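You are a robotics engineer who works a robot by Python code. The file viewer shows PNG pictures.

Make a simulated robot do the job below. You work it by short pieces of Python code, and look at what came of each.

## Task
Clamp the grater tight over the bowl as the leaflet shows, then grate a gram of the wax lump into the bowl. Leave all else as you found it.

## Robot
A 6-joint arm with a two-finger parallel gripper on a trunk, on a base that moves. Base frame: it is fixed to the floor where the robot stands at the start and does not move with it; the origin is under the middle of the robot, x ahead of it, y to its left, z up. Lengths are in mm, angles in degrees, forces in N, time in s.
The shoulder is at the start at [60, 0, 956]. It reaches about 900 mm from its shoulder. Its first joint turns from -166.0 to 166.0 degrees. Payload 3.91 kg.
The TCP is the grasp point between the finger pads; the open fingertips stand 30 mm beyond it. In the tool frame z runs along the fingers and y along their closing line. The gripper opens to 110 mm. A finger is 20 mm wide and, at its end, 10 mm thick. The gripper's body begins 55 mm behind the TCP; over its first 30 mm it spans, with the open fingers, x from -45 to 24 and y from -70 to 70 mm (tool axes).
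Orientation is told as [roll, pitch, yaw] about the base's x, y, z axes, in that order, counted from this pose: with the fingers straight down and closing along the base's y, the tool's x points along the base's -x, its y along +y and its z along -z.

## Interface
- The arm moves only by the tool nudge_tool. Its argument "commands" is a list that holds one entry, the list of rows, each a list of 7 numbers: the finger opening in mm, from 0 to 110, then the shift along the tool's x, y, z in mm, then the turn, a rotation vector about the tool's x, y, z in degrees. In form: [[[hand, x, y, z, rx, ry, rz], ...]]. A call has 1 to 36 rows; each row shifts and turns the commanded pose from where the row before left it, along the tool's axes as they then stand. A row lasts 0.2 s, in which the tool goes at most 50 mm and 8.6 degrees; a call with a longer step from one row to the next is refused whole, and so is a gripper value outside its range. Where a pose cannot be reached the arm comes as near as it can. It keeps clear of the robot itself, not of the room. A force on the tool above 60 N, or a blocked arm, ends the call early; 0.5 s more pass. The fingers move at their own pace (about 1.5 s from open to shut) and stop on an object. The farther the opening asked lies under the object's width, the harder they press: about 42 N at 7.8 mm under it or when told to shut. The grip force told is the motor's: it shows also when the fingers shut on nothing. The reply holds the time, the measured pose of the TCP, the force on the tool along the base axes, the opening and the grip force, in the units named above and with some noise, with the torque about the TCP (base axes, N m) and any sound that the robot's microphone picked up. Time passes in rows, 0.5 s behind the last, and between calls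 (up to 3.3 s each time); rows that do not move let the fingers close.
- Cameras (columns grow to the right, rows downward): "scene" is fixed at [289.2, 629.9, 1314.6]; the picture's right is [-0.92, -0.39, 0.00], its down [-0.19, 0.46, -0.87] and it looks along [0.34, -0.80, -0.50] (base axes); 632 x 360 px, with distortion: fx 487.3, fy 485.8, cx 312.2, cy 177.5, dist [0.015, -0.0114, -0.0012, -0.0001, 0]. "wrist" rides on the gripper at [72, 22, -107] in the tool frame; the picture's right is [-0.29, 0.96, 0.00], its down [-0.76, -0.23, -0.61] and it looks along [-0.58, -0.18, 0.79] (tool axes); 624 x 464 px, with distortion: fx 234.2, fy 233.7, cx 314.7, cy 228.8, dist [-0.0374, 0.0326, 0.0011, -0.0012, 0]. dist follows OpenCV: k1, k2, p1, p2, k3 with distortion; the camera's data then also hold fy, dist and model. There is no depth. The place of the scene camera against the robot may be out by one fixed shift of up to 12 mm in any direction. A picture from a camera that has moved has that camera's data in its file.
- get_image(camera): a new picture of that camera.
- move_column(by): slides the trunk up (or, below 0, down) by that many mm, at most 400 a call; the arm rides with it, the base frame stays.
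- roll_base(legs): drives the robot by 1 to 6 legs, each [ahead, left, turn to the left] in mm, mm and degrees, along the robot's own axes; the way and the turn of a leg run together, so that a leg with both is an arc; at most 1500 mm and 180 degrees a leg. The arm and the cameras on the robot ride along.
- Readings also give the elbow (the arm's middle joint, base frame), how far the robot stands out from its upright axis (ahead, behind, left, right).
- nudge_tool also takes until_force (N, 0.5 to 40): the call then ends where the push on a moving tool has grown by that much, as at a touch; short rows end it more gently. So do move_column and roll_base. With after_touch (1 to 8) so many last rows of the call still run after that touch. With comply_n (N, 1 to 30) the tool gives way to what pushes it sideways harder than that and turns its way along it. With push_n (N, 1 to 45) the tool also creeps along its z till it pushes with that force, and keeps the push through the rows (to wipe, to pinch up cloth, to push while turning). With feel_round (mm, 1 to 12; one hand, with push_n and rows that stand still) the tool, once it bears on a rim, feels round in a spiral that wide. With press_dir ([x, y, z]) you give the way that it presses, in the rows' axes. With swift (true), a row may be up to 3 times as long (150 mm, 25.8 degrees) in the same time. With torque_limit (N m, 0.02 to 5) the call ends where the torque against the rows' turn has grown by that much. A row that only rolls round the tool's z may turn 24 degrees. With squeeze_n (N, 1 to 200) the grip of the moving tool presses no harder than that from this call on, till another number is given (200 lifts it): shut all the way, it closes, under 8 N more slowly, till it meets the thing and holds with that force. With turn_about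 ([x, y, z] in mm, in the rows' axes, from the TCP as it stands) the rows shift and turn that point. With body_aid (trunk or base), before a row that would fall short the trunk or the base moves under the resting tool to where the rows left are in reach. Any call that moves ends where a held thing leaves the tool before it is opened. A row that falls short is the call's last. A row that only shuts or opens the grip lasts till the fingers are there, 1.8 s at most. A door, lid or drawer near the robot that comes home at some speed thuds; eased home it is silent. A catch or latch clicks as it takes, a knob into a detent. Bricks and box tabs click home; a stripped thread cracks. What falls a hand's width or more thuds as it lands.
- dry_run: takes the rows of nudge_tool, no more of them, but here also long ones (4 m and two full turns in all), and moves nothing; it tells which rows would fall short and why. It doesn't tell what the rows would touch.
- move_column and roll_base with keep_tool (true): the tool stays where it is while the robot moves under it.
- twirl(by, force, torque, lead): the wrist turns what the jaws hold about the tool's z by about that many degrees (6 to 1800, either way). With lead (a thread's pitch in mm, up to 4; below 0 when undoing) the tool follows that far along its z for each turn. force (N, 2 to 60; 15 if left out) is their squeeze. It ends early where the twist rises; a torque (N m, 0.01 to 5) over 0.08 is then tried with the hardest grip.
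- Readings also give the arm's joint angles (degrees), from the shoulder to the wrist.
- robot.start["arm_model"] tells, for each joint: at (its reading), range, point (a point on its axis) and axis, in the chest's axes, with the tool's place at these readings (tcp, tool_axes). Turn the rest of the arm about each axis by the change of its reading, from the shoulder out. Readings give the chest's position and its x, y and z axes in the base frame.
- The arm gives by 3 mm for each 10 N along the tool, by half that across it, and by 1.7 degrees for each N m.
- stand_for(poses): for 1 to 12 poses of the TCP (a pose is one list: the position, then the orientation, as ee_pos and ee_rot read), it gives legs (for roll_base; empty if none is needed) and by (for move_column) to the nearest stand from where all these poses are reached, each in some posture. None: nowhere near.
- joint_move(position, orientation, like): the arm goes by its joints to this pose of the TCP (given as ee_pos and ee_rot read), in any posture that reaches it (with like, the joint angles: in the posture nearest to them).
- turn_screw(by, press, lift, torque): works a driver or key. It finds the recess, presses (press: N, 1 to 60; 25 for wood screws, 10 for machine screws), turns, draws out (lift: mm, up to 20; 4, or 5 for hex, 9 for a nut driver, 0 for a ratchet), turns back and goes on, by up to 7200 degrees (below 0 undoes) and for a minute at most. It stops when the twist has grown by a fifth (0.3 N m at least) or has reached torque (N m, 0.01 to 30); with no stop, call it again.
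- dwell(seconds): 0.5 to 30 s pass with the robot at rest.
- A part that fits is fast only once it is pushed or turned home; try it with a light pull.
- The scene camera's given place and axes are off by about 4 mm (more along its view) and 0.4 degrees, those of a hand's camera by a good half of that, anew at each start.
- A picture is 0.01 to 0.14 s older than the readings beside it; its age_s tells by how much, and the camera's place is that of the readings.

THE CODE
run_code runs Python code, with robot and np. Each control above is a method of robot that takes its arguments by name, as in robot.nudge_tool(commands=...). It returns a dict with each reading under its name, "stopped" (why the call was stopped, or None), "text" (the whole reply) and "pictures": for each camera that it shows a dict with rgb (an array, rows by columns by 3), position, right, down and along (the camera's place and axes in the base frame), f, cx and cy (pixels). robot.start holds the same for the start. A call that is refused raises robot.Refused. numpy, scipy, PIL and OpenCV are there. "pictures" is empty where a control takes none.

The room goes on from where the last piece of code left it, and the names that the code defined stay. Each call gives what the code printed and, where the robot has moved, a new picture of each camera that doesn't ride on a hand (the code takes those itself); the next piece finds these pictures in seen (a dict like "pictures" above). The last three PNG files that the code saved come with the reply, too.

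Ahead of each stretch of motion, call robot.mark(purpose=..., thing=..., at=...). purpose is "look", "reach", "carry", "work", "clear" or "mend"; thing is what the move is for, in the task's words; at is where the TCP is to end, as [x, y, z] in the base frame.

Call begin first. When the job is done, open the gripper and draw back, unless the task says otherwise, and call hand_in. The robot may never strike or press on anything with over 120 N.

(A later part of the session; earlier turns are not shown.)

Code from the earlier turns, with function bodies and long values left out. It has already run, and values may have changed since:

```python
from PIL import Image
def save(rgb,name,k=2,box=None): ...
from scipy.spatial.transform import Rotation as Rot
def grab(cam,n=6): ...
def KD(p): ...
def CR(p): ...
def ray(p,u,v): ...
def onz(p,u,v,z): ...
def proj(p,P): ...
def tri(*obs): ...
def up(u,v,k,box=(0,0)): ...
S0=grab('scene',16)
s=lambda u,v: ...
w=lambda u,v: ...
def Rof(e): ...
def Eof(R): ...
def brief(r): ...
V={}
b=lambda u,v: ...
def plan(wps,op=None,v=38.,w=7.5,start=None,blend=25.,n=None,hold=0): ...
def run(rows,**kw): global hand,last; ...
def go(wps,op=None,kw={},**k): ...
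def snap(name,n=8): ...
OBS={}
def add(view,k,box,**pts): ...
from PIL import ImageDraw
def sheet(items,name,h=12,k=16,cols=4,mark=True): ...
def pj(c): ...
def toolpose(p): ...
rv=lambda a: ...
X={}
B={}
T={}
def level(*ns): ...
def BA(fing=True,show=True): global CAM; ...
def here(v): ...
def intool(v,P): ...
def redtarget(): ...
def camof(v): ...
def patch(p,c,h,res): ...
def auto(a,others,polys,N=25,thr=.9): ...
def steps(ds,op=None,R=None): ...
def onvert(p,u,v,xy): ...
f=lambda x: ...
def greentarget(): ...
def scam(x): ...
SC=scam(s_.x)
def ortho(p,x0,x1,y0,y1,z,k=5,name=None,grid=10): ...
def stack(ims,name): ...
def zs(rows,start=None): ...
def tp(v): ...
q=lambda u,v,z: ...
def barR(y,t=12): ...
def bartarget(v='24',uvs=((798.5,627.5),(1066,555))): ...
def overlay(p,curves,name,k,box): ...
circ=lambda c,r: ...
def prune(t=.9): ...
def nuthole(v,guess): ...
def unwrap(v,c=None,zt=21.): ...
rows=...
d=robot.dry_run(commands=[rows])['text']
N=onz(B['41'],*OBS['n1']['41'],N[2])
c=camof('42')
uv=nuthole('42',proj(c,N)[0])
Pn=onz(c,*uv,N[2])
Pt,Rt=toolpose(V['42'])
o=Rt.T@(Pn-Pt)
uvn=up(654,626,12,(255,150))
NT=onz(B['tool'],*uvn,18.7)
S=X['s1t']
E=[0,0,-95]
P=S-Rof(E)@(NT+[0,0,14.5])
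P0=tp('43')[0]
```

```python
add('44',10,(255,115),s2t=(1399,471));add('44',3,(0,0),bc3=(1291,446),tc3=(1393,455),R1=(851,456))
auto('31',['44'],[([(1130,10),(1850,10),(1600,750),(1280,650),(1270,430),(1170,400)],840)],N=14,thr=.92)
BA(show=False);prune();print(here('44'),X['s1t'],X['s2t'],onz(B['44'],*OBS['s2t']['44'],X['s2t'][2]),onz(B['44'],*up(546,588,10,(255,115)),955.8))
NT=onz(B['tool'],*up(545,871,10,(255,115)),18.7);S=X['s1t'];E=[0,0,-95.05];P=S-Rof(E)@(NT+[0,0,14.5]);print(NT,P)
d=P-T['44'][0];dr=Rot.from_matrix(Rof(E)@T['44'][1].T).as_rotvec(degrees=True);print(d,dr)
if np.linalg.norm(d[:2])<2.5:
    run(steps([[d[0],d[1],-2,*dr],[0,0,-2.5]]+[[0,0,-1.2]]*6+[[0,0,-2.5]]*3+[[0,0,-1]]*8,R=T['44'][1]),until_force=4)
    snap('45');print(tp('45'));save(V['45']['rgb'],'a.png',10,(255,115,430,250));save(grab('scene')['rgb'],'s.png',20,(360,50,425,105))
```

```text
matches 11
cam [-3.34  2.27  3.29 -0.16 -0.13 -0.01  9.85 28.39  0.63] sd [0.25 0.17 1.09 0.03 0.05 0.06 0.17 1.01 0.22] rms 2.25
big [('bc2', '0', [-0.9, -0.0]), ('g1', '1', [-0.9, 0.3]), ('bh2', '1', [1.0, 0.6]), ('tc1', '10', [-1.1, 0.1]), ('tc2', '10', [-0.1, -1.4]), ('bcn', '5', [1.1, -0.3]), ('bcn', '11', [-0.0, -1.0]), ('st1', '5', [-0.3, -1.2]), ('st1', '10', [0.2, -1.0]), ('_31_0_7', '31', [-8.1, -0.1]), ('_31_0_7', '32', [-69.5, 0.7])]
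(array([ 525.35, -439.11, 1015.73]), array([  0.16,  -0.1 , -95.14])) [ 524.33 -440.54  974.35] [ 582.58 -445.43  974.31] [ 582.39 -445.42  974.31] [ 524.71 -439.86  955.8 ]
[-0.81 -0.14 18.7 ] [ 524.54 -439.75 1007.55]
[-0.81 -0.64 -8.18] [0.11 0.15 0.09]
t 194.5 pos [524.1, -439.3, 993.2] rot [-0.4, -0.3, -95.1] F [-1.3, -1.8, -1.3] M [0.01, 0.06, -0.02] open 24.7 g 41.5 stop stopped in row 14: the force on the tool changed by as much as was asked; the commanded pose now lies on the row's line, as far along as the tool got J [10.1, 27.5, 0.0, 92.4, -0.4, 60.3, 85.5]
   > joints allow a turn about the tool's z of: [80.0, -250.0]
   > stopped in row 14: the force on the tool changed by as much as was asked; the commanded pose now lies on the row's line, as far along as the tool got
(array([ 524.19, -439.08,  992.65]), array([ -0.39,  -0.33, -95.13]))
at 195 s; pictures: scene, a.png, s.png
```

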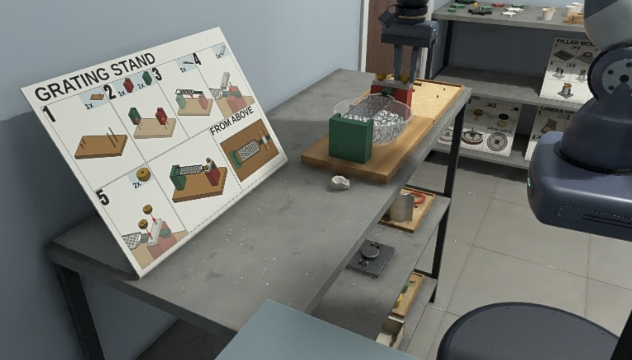

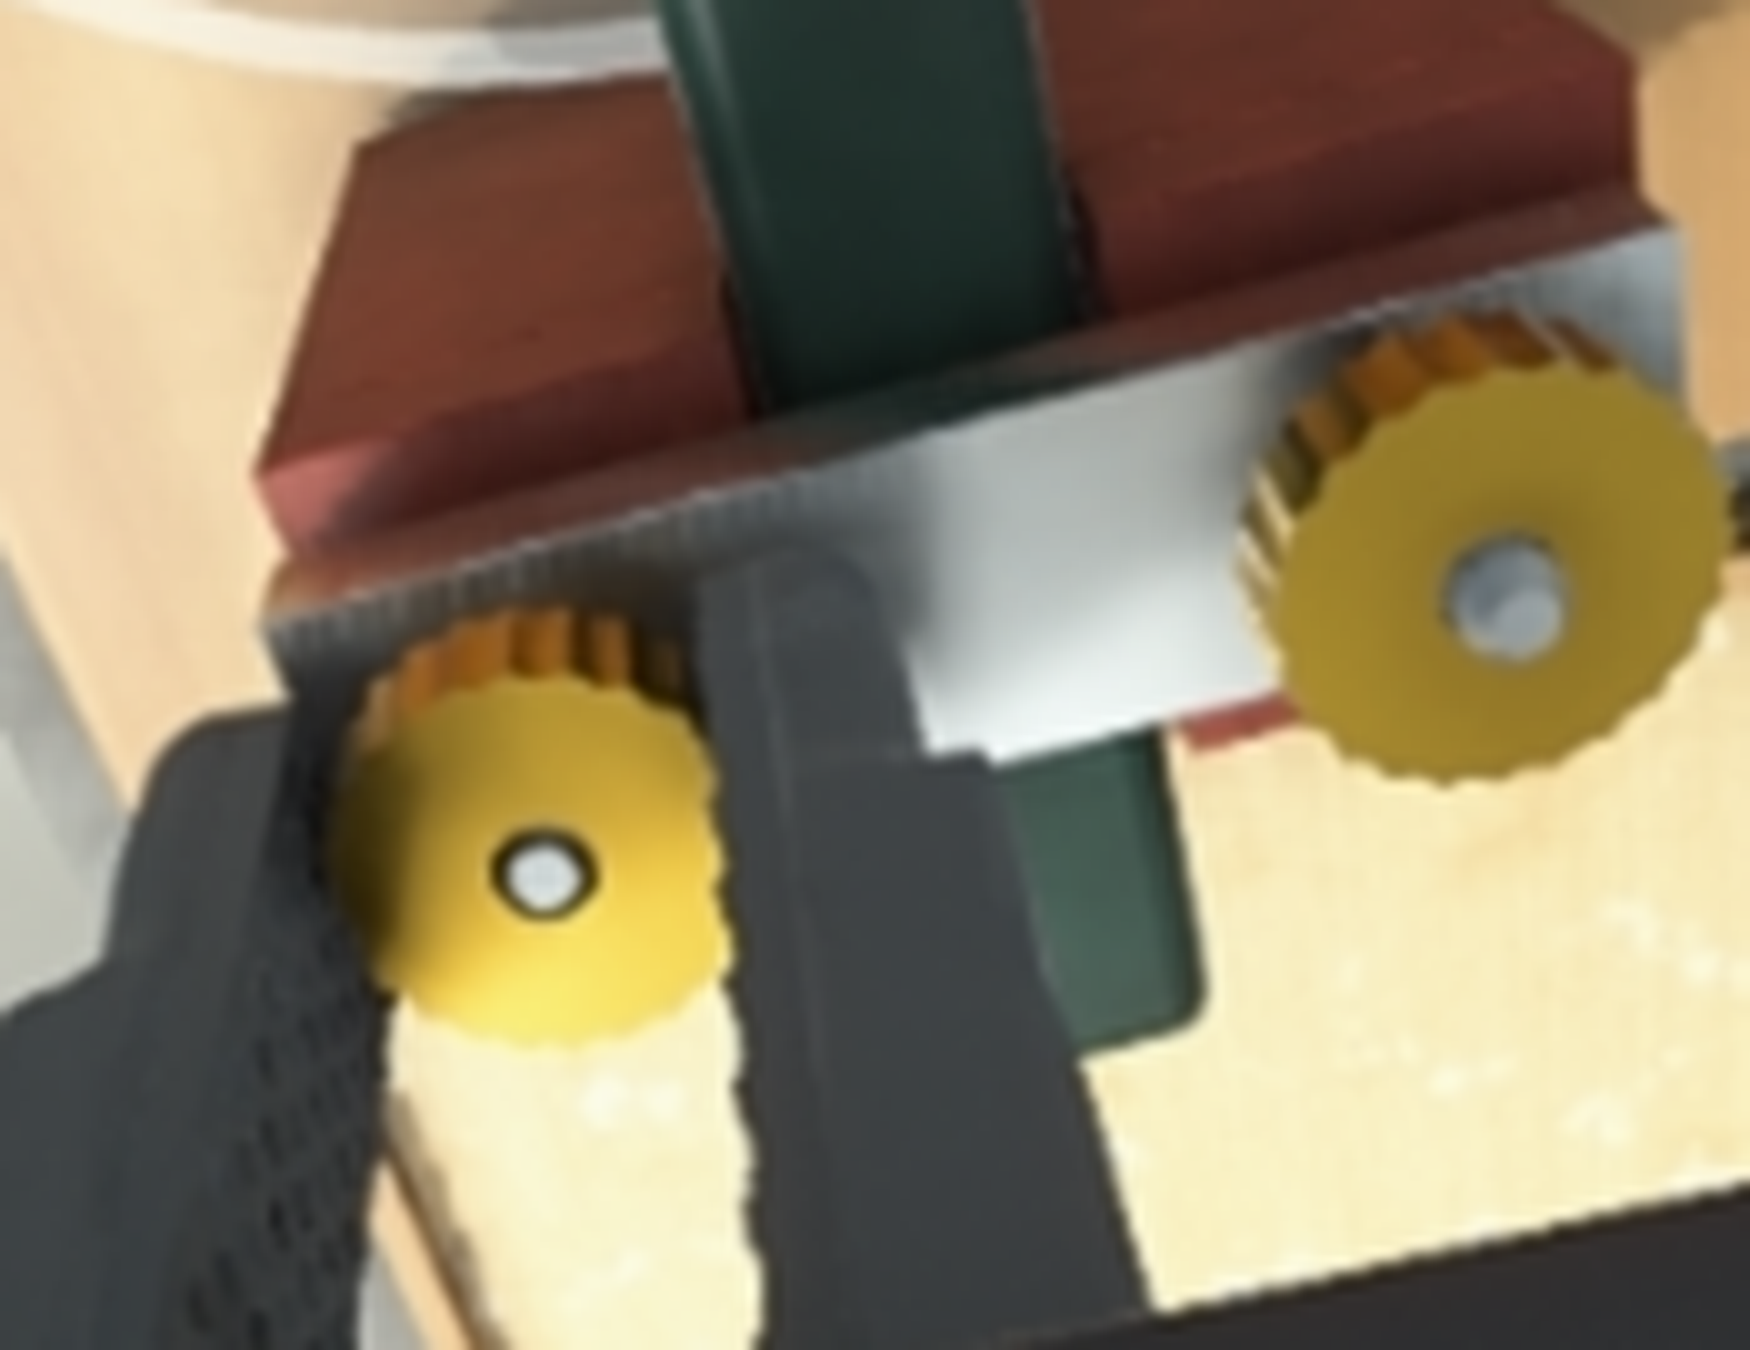

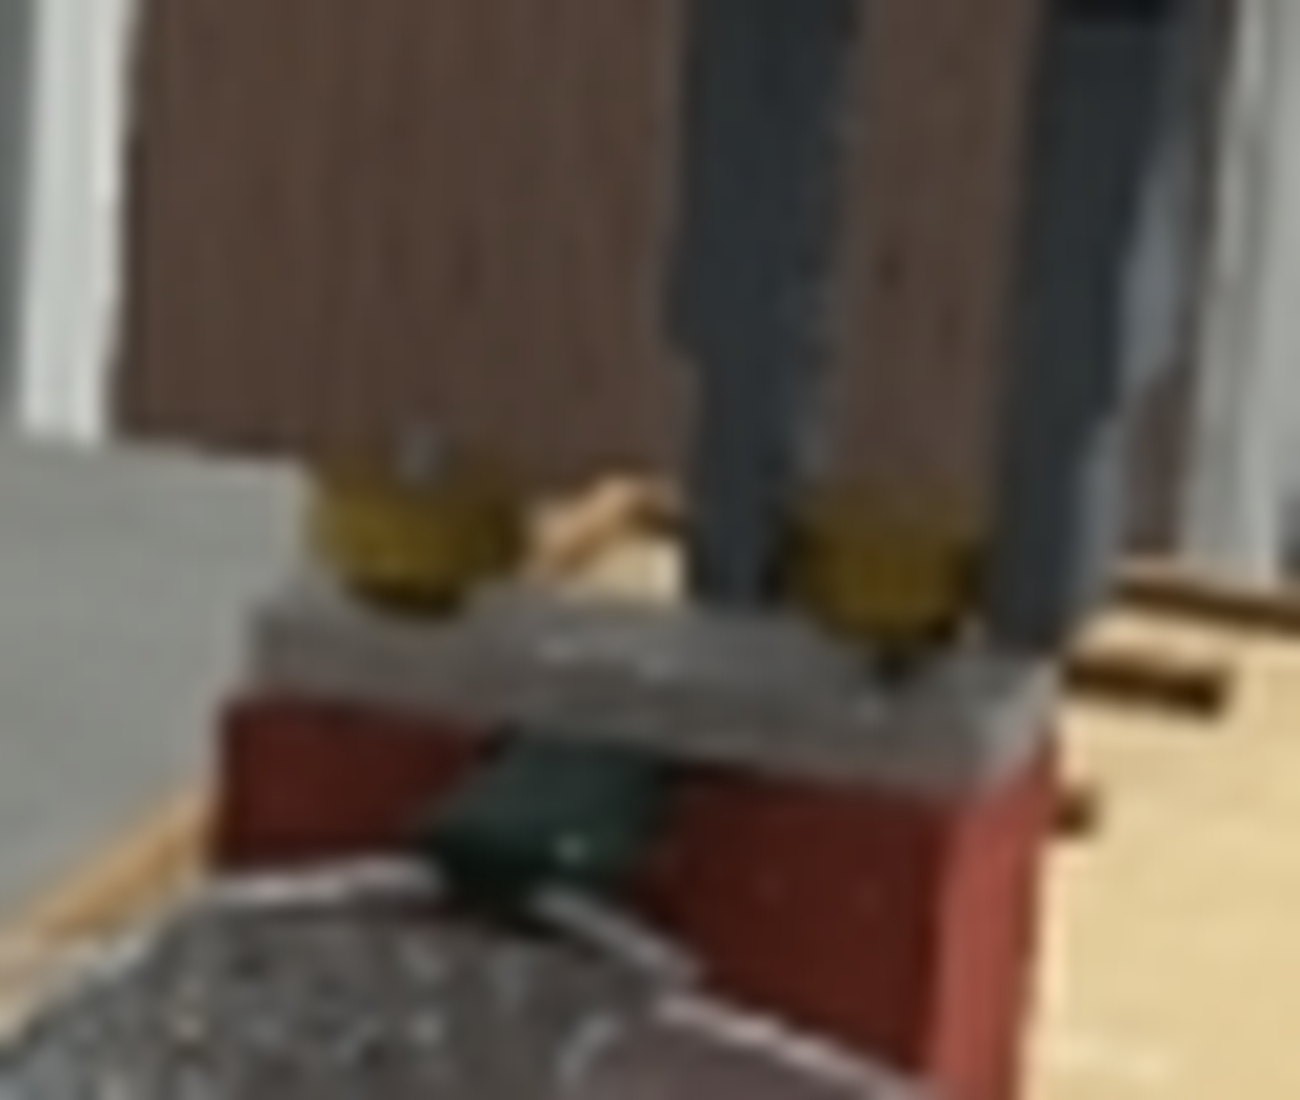

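```python
robot.mark(purpose='work',thing='second clamp nut, screwed tight',at=[524.3,-440,989])
last=robot.twirl(by=1800,force=15,lead=1.0,torque=0.45);brief(last);hand=last['opening']
snap('46');print(tp('46'));save(V['46']['rgb'],'a.png',6,(180,70,440,270));save(grab('scene')['rgb'],'s.png',20,(360,50,425,105))
```

```text
t 253.9 pos [524.5, -440.2, 988.8] rot [-0.2, -0.3, -156.0] F [0.6, 0.2, -0.4] M [-0.01, -0.01, 0.0] open 39.2 g 0.0 stop None J [10.4, 27.9, 0.0, 92.8, 0.1, 59.6, 145.7]
   > mean force: [0.43, 0.38, 0.28]
   > fingers rolled: 1500.0
   > strokes: 9
(array([ 525.06, -440.09,  988.26]), array([  -0.19,   -0.29, -156.02]))
at 254 s; pictures: scene, a.png, s.png
```

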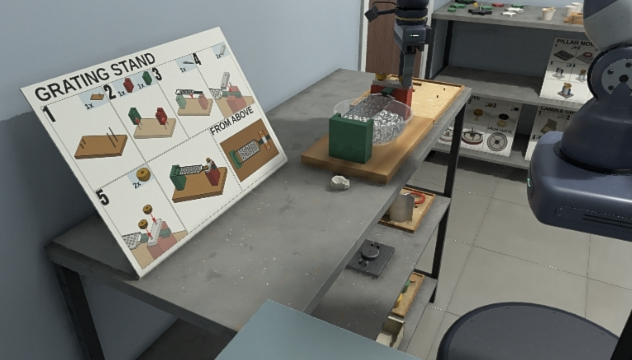

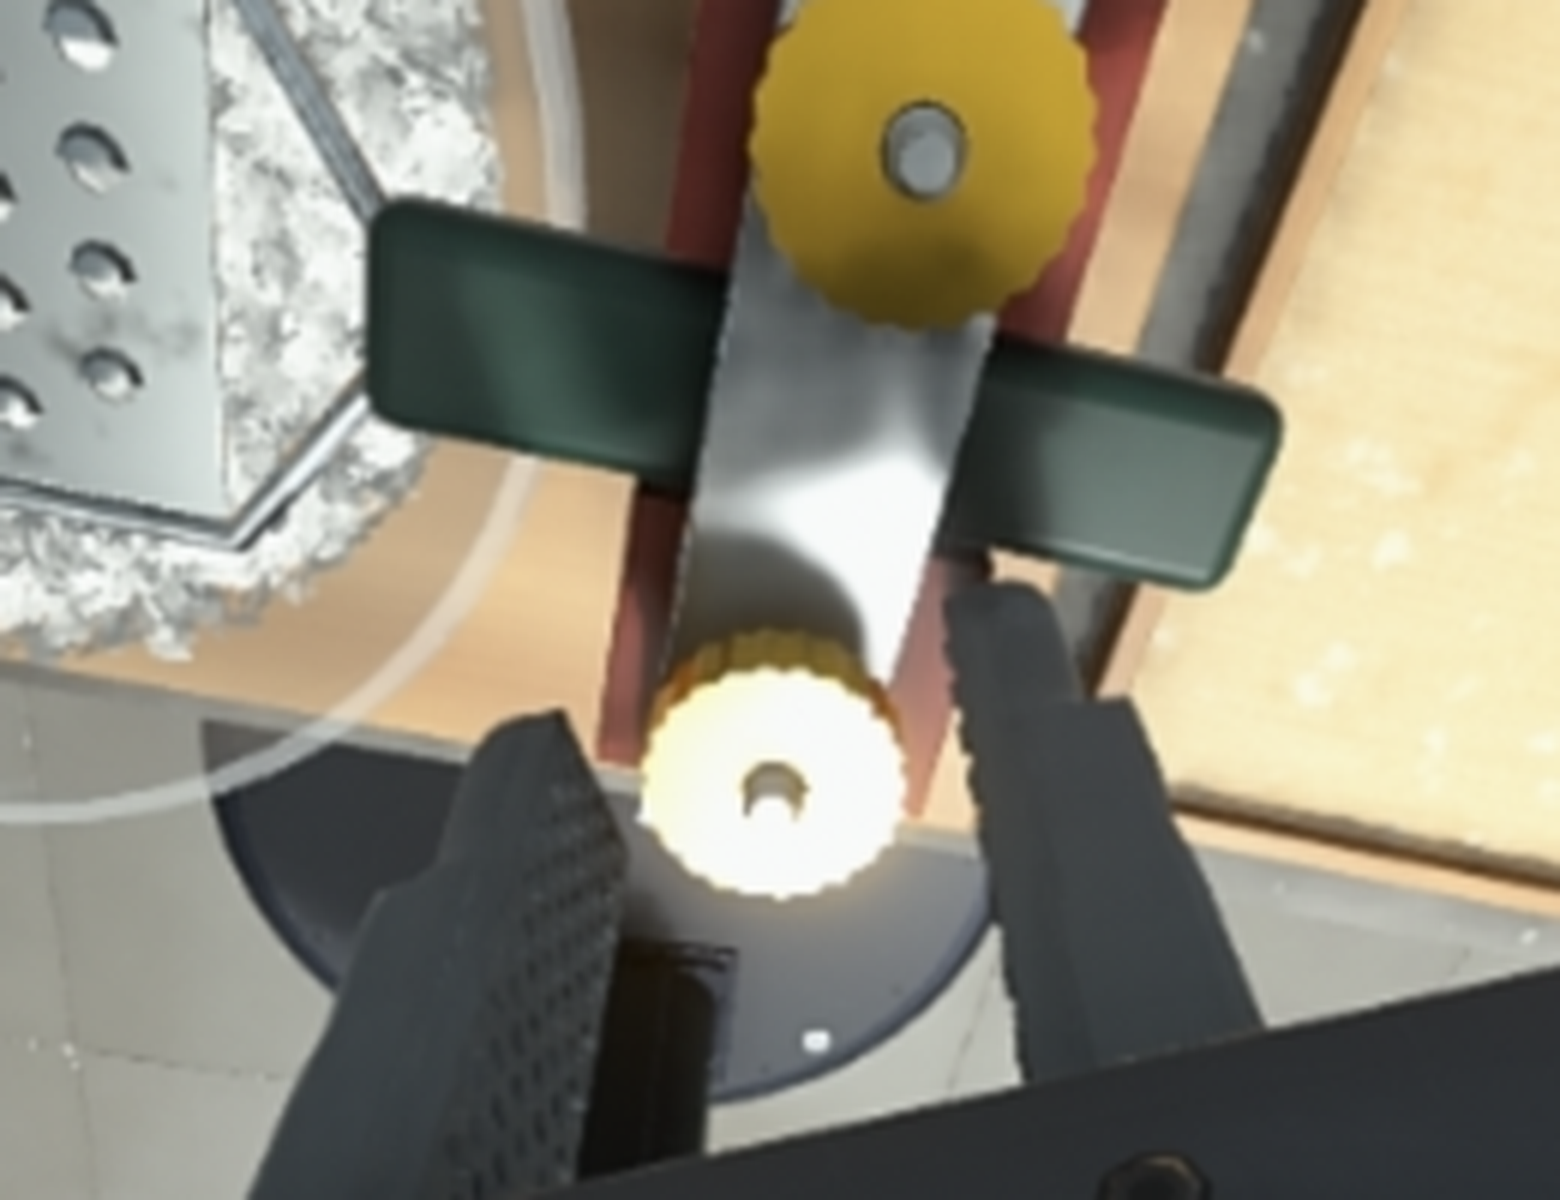

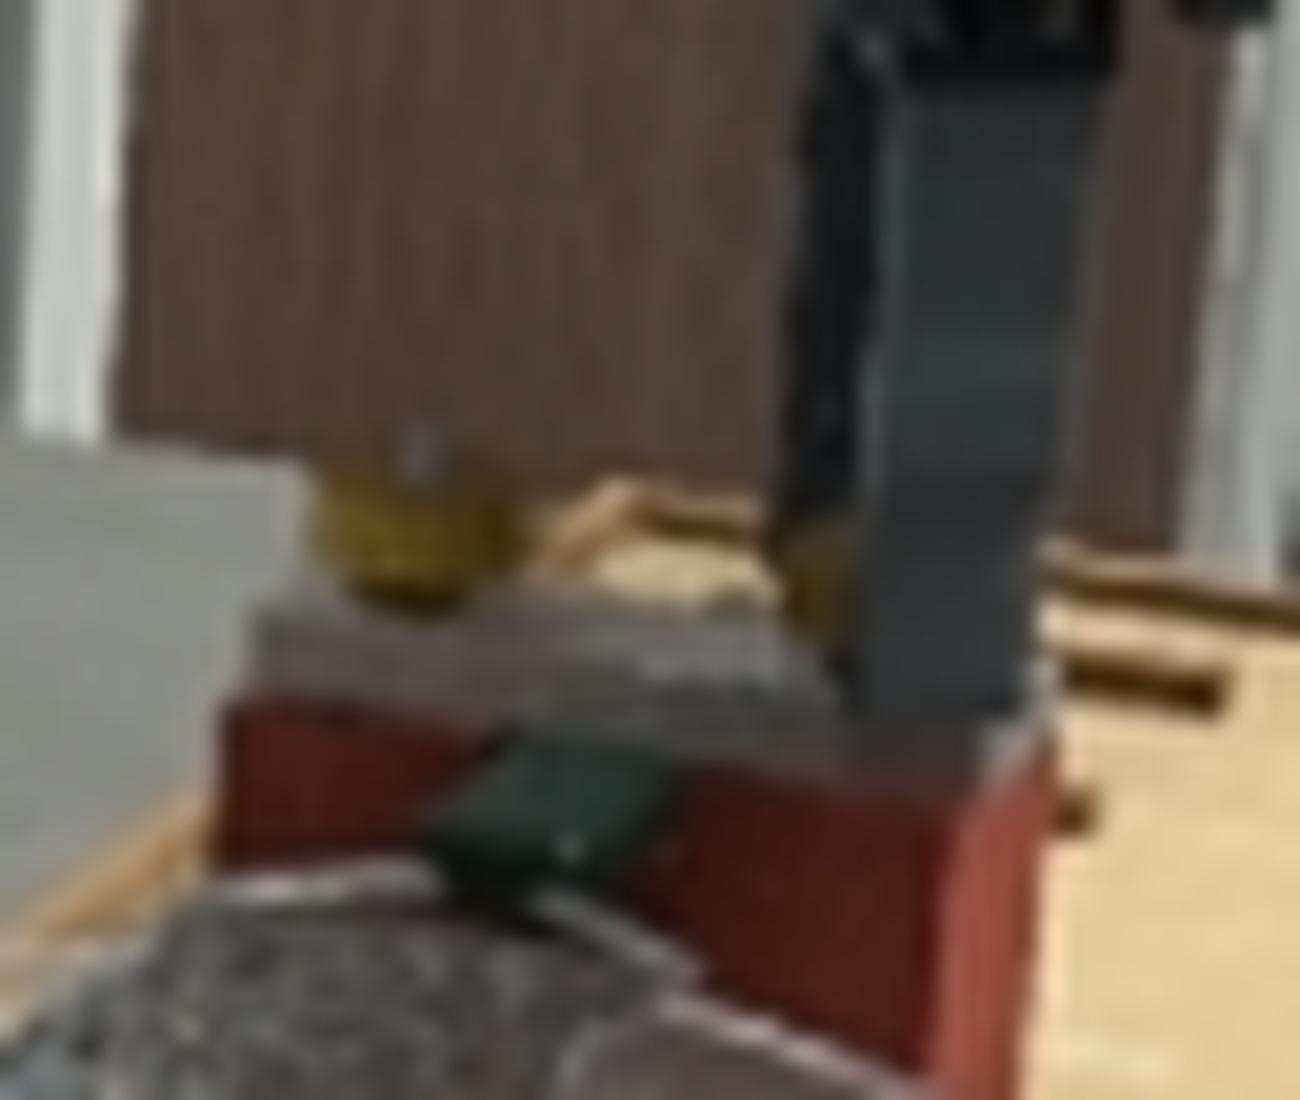

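```python
last=robot.twirl(by=720,force=15,lead=1.0,torque=0.45);brief(last);hand=last['opening']
snap('47');print(tp('47'));save(V['47']['rgb'],'a.png',6,(180,70,440,270));save(grab('scene')['rgb'],'s.png',20,(360,50,425,105))
```

```text
t 281.6 pos [525.0, -440.1, 989.4] rot [0.0, 0.6, -37.9] F [-0.3, -0.3, 0.2] M [-0.02, -0.02, 0.03] open 40.2 g 0.0 stop the twist at the wrist rose to the torque asked for J [10.4, 27.9, 0.0, 92.6, 0.2, 60.0, 27.6]
   > mean force: [0.44, -0.38, 0.24]
   > fingers rolled: 214.0
   > strokes: 5
   > stopped: the twist at the wrist rose to the torque asked for
(array([ 524.7 , -439.95,  989.11]), array([ -0.03,   0.58, -37.85]))
at 282 s; pictures: scene, a.png, s.png
```

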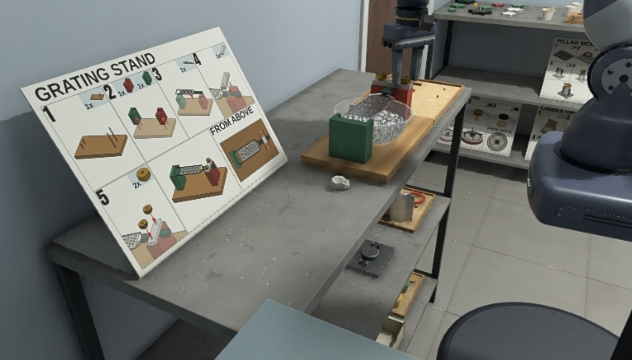

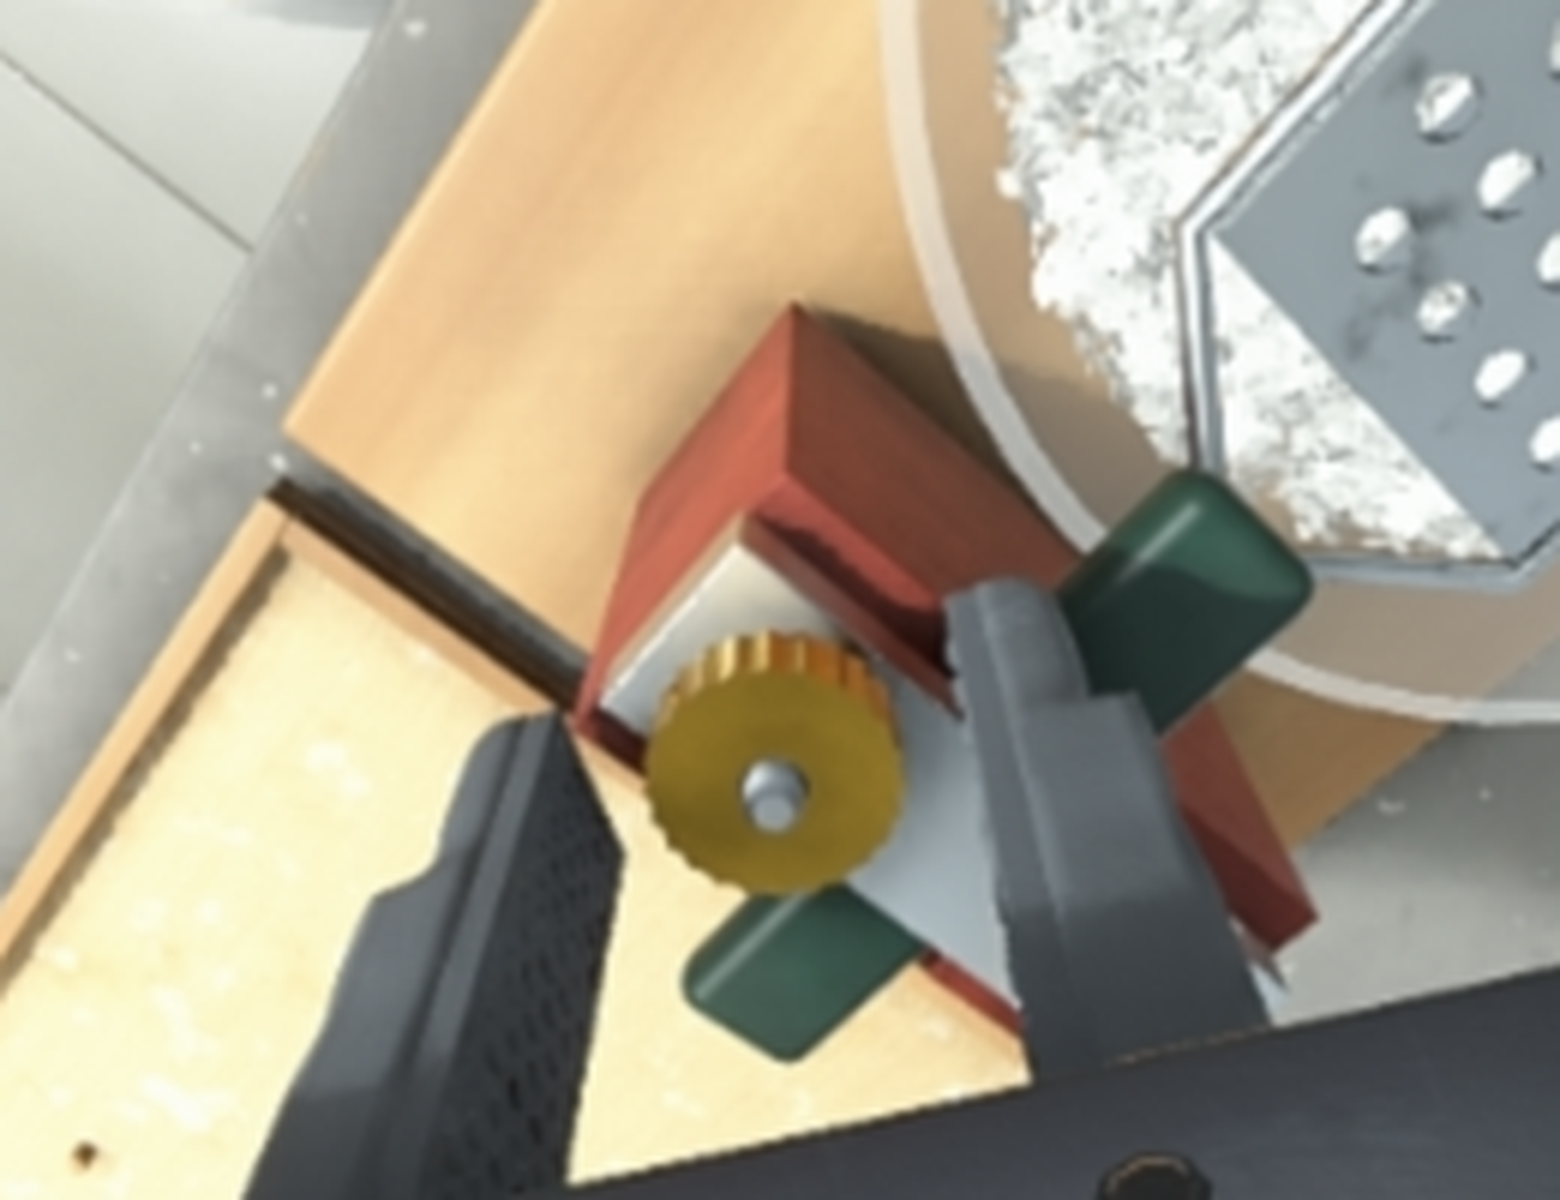

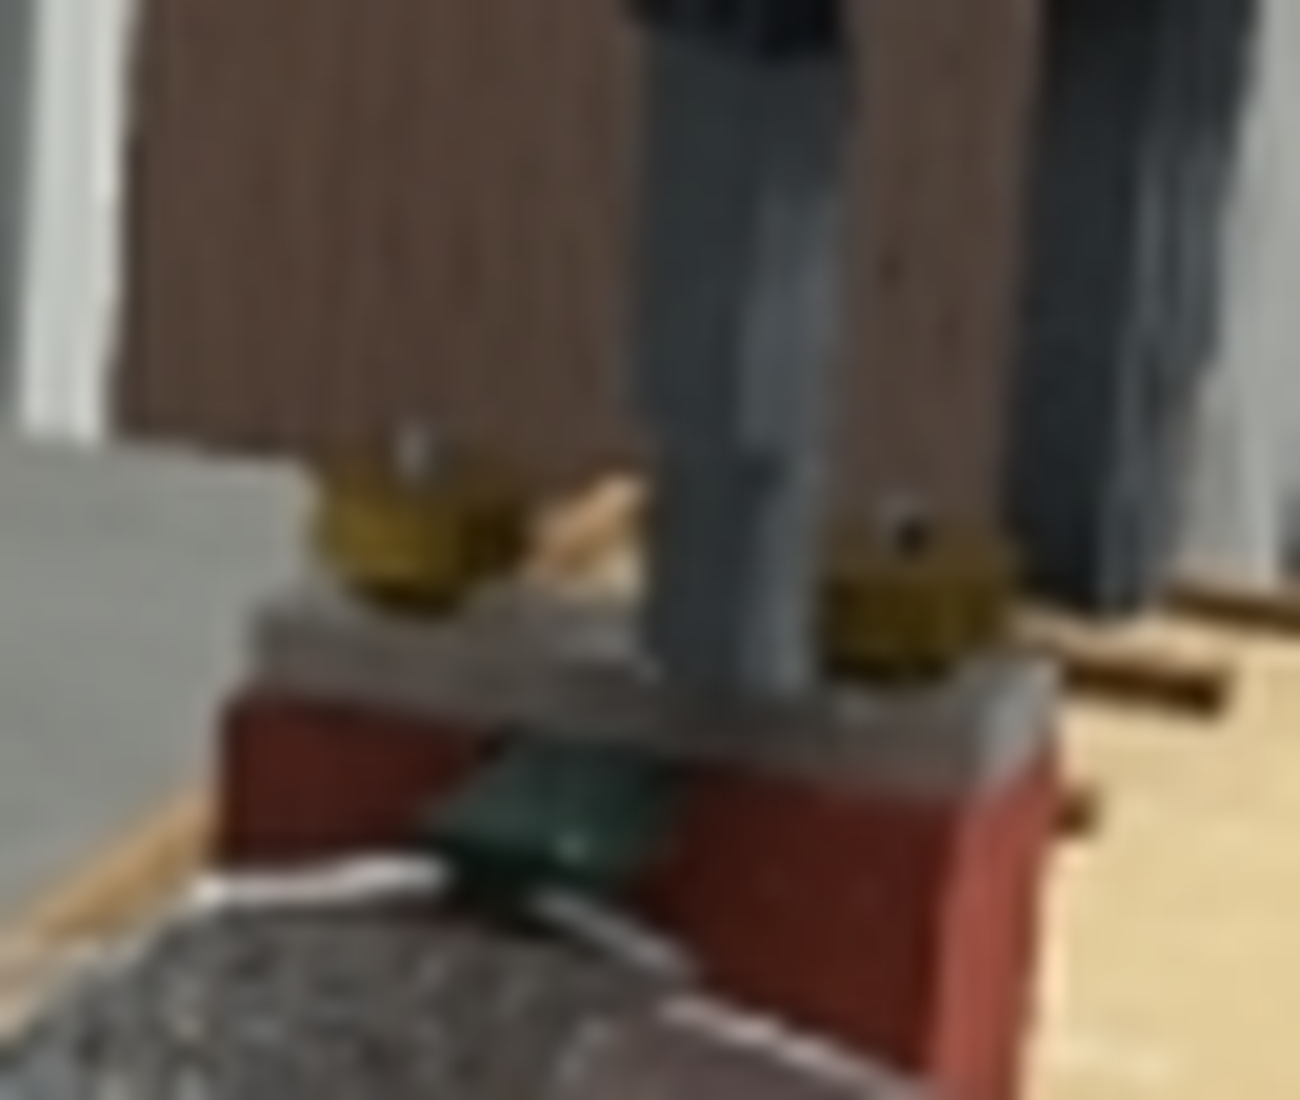

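```python
Wc=np.array([558,-125,850.])
S6=grab('scene',16)
it=[(camof(v),*proj(camof(v),Wc)[0],v) for v in('0','1','2','17')]+[(dict(SC,rgb=S6['rgb']),*proj(SC,Wc)[0],'S'),(dict(SC,rgb=S0['rgb']),*proj(SC,Wc)[0],'S0')]
sh=sheet(it,'a.png',h=20,k=14,cols=3)
sh2=sheet([(camof(v),*proj(camof(v),Wc)[0],v) for v in('13','14')],'b.png',h=42,k=11,cols=2)
o=Image.new('RGB',(1680,840))
for i,v in enumerate(('13','14')):o.paste(ortho(camof(v),530,590,-155,-95,855,k=14,grid=5),(i*840,0))
o.save('c.png')
```

```text
at 282 s; pictures: a.png, b.png, c.png
```

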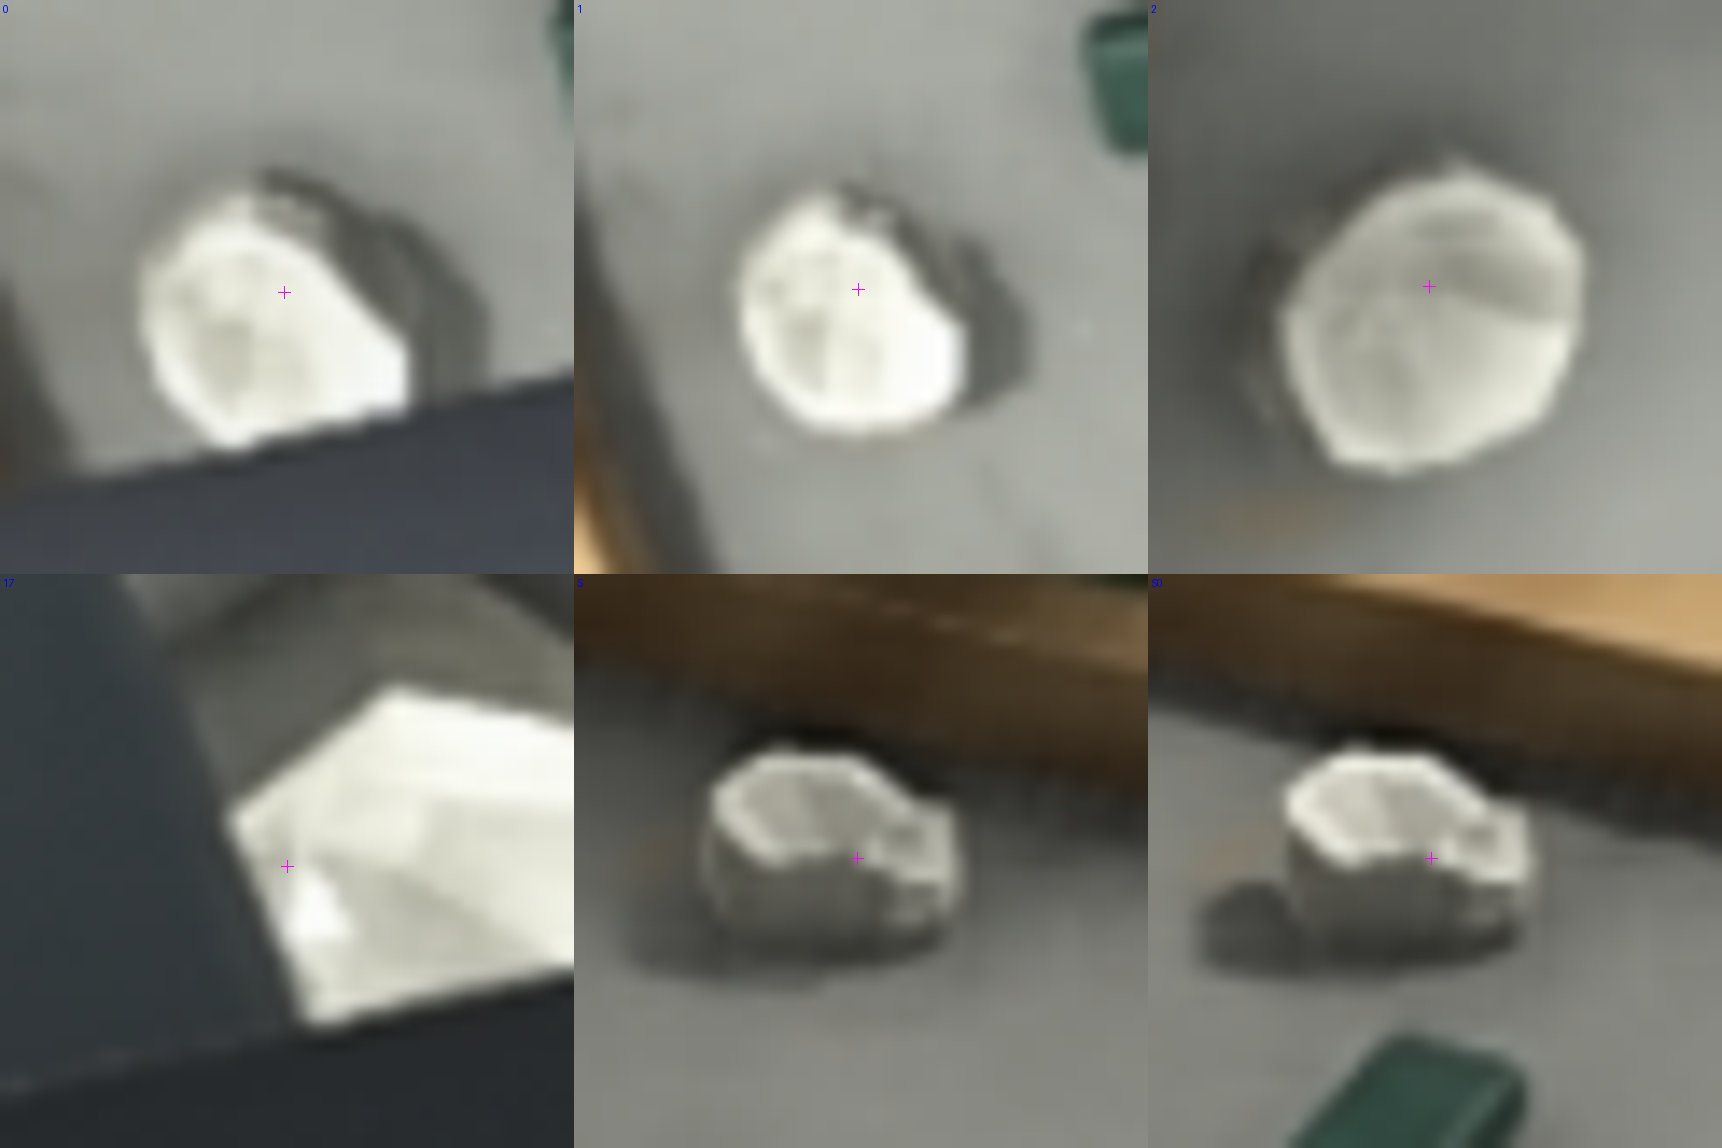

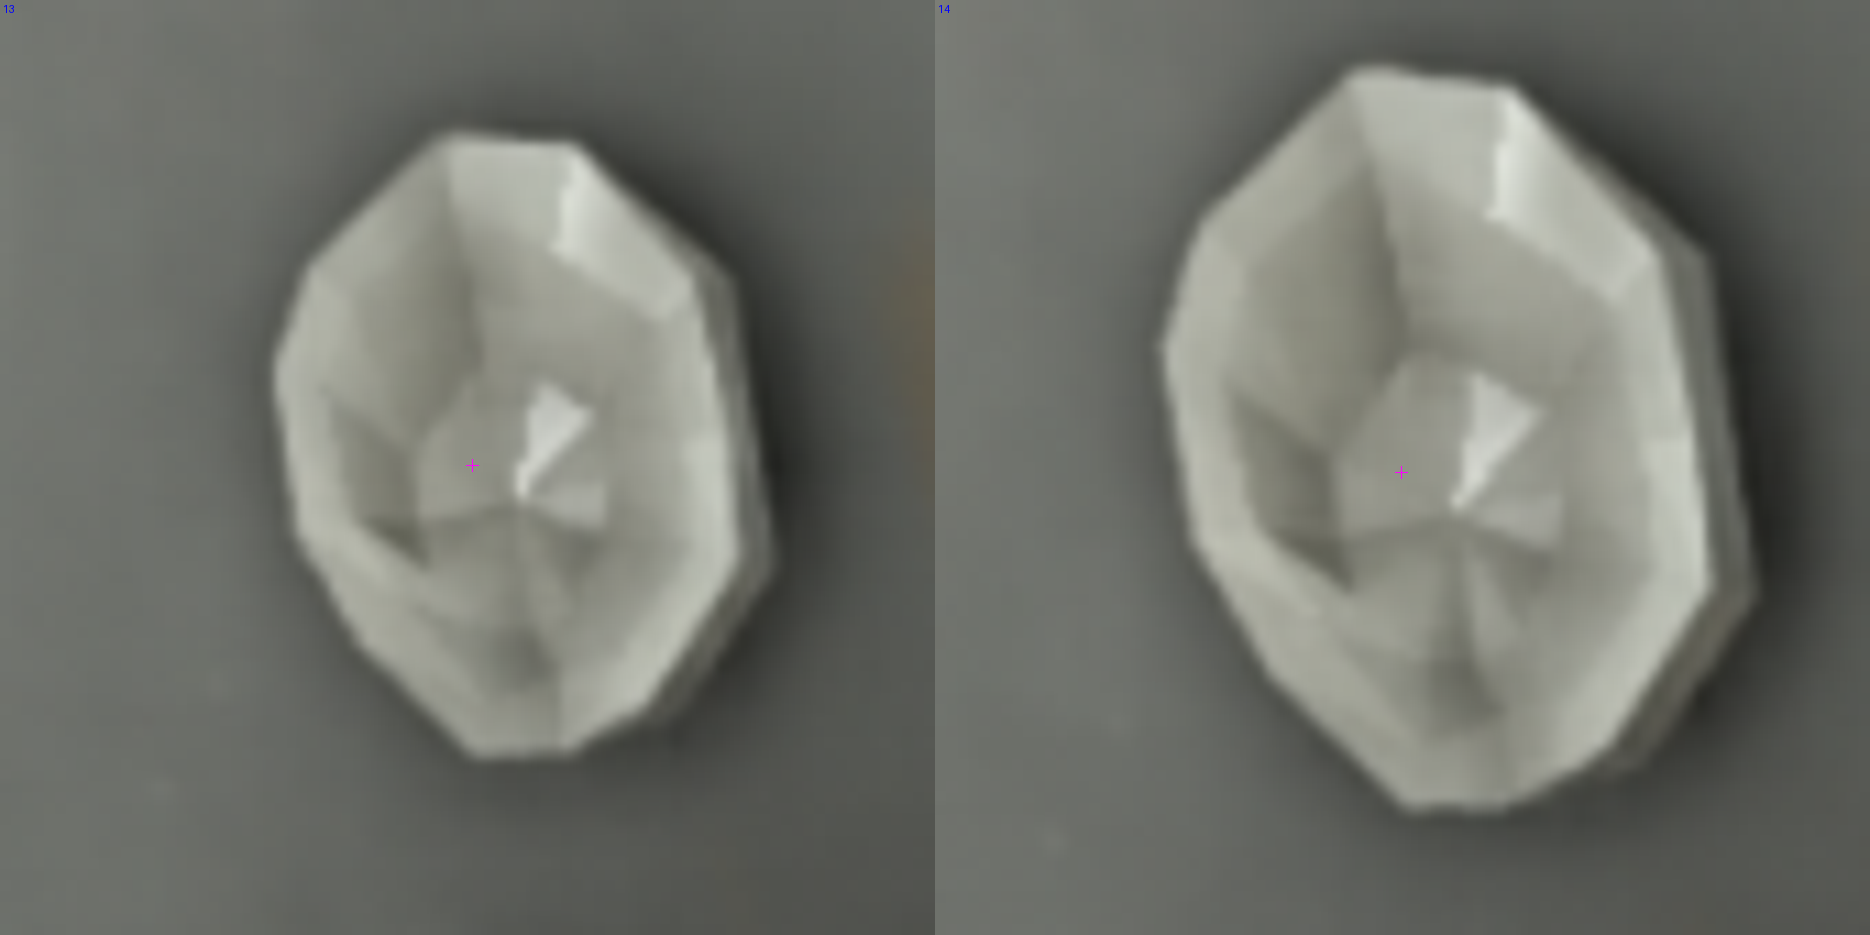

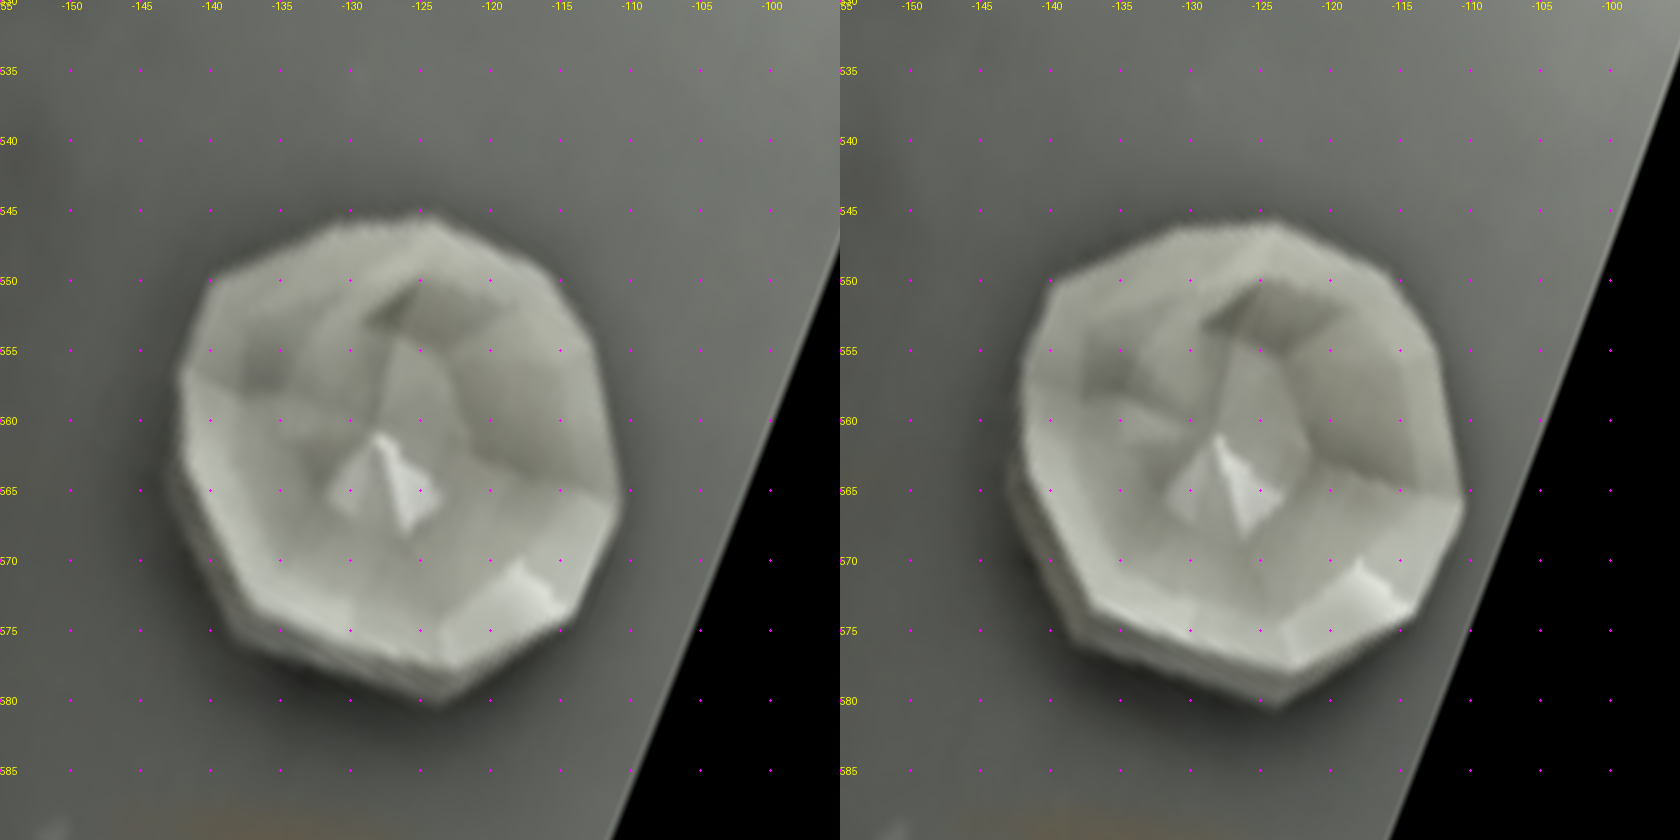

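```python
rimv=dict(A=(545.7,-124),B=(549.5,-116),C=(554.5,-112.3),D=(566,-110.5),E=(573.7,-114),F=(577.7,-122.7),G=(573.5,-137),H=(562,-141.8),I=(556.5,-142),J=(550.3,-139.8),K=(546.3,-131))
c14=B['14']['position']
def along(n,z):
    p=np.array([*rimv[n],855.]);return c14+(p-c14)*(z-c14[2])/(855-c14[2])
def ladder(p,c,h,k):
    u,v=proj(p,c)[0];box=(int(u)-h,int(v)-h,int(u)+h,int(v)+h)
    im=Image.fromarray(np.clip(p['rgb'],0,255).astype(np.uint8)).crop(box).resize((2*h*k,2*h*k),Image.BICUBIC);d=ImageDraw.Draw(im)
    for n in rimv:
        q=(proj(p,[along(n,z) for z in(840,845,850,855,860)])-np.array(box[:2])+.5)*k
        d.line([tuple(a) for a in q],fill=(255,0,255));[d.ellipse([a[0]-2,a[1]-2,a[0]+2,a[1]+2],fill=(0,0,255)) for a in q];d.text(tuple(q[-1]+[3,-10]),n,fill=(255,0,0))
    return im
Wc=np.array([562,-126.5,850.])
o=Image.new('RGB',(1680,1680))
for i,p in enumerate([dict(SC,rgb=S0['rgb']),B['0'],B['2']]):o.paste(ladder(p,Wc,14 if i<2 else 15,30 if i<2 else 28),((i%2)*840,(i//2)*840))
o.paste(ladder(camof('17'),Wc,28,15),(840,840));o.save('a.png')
```

```text
at 282 s; pictures: a.png
```

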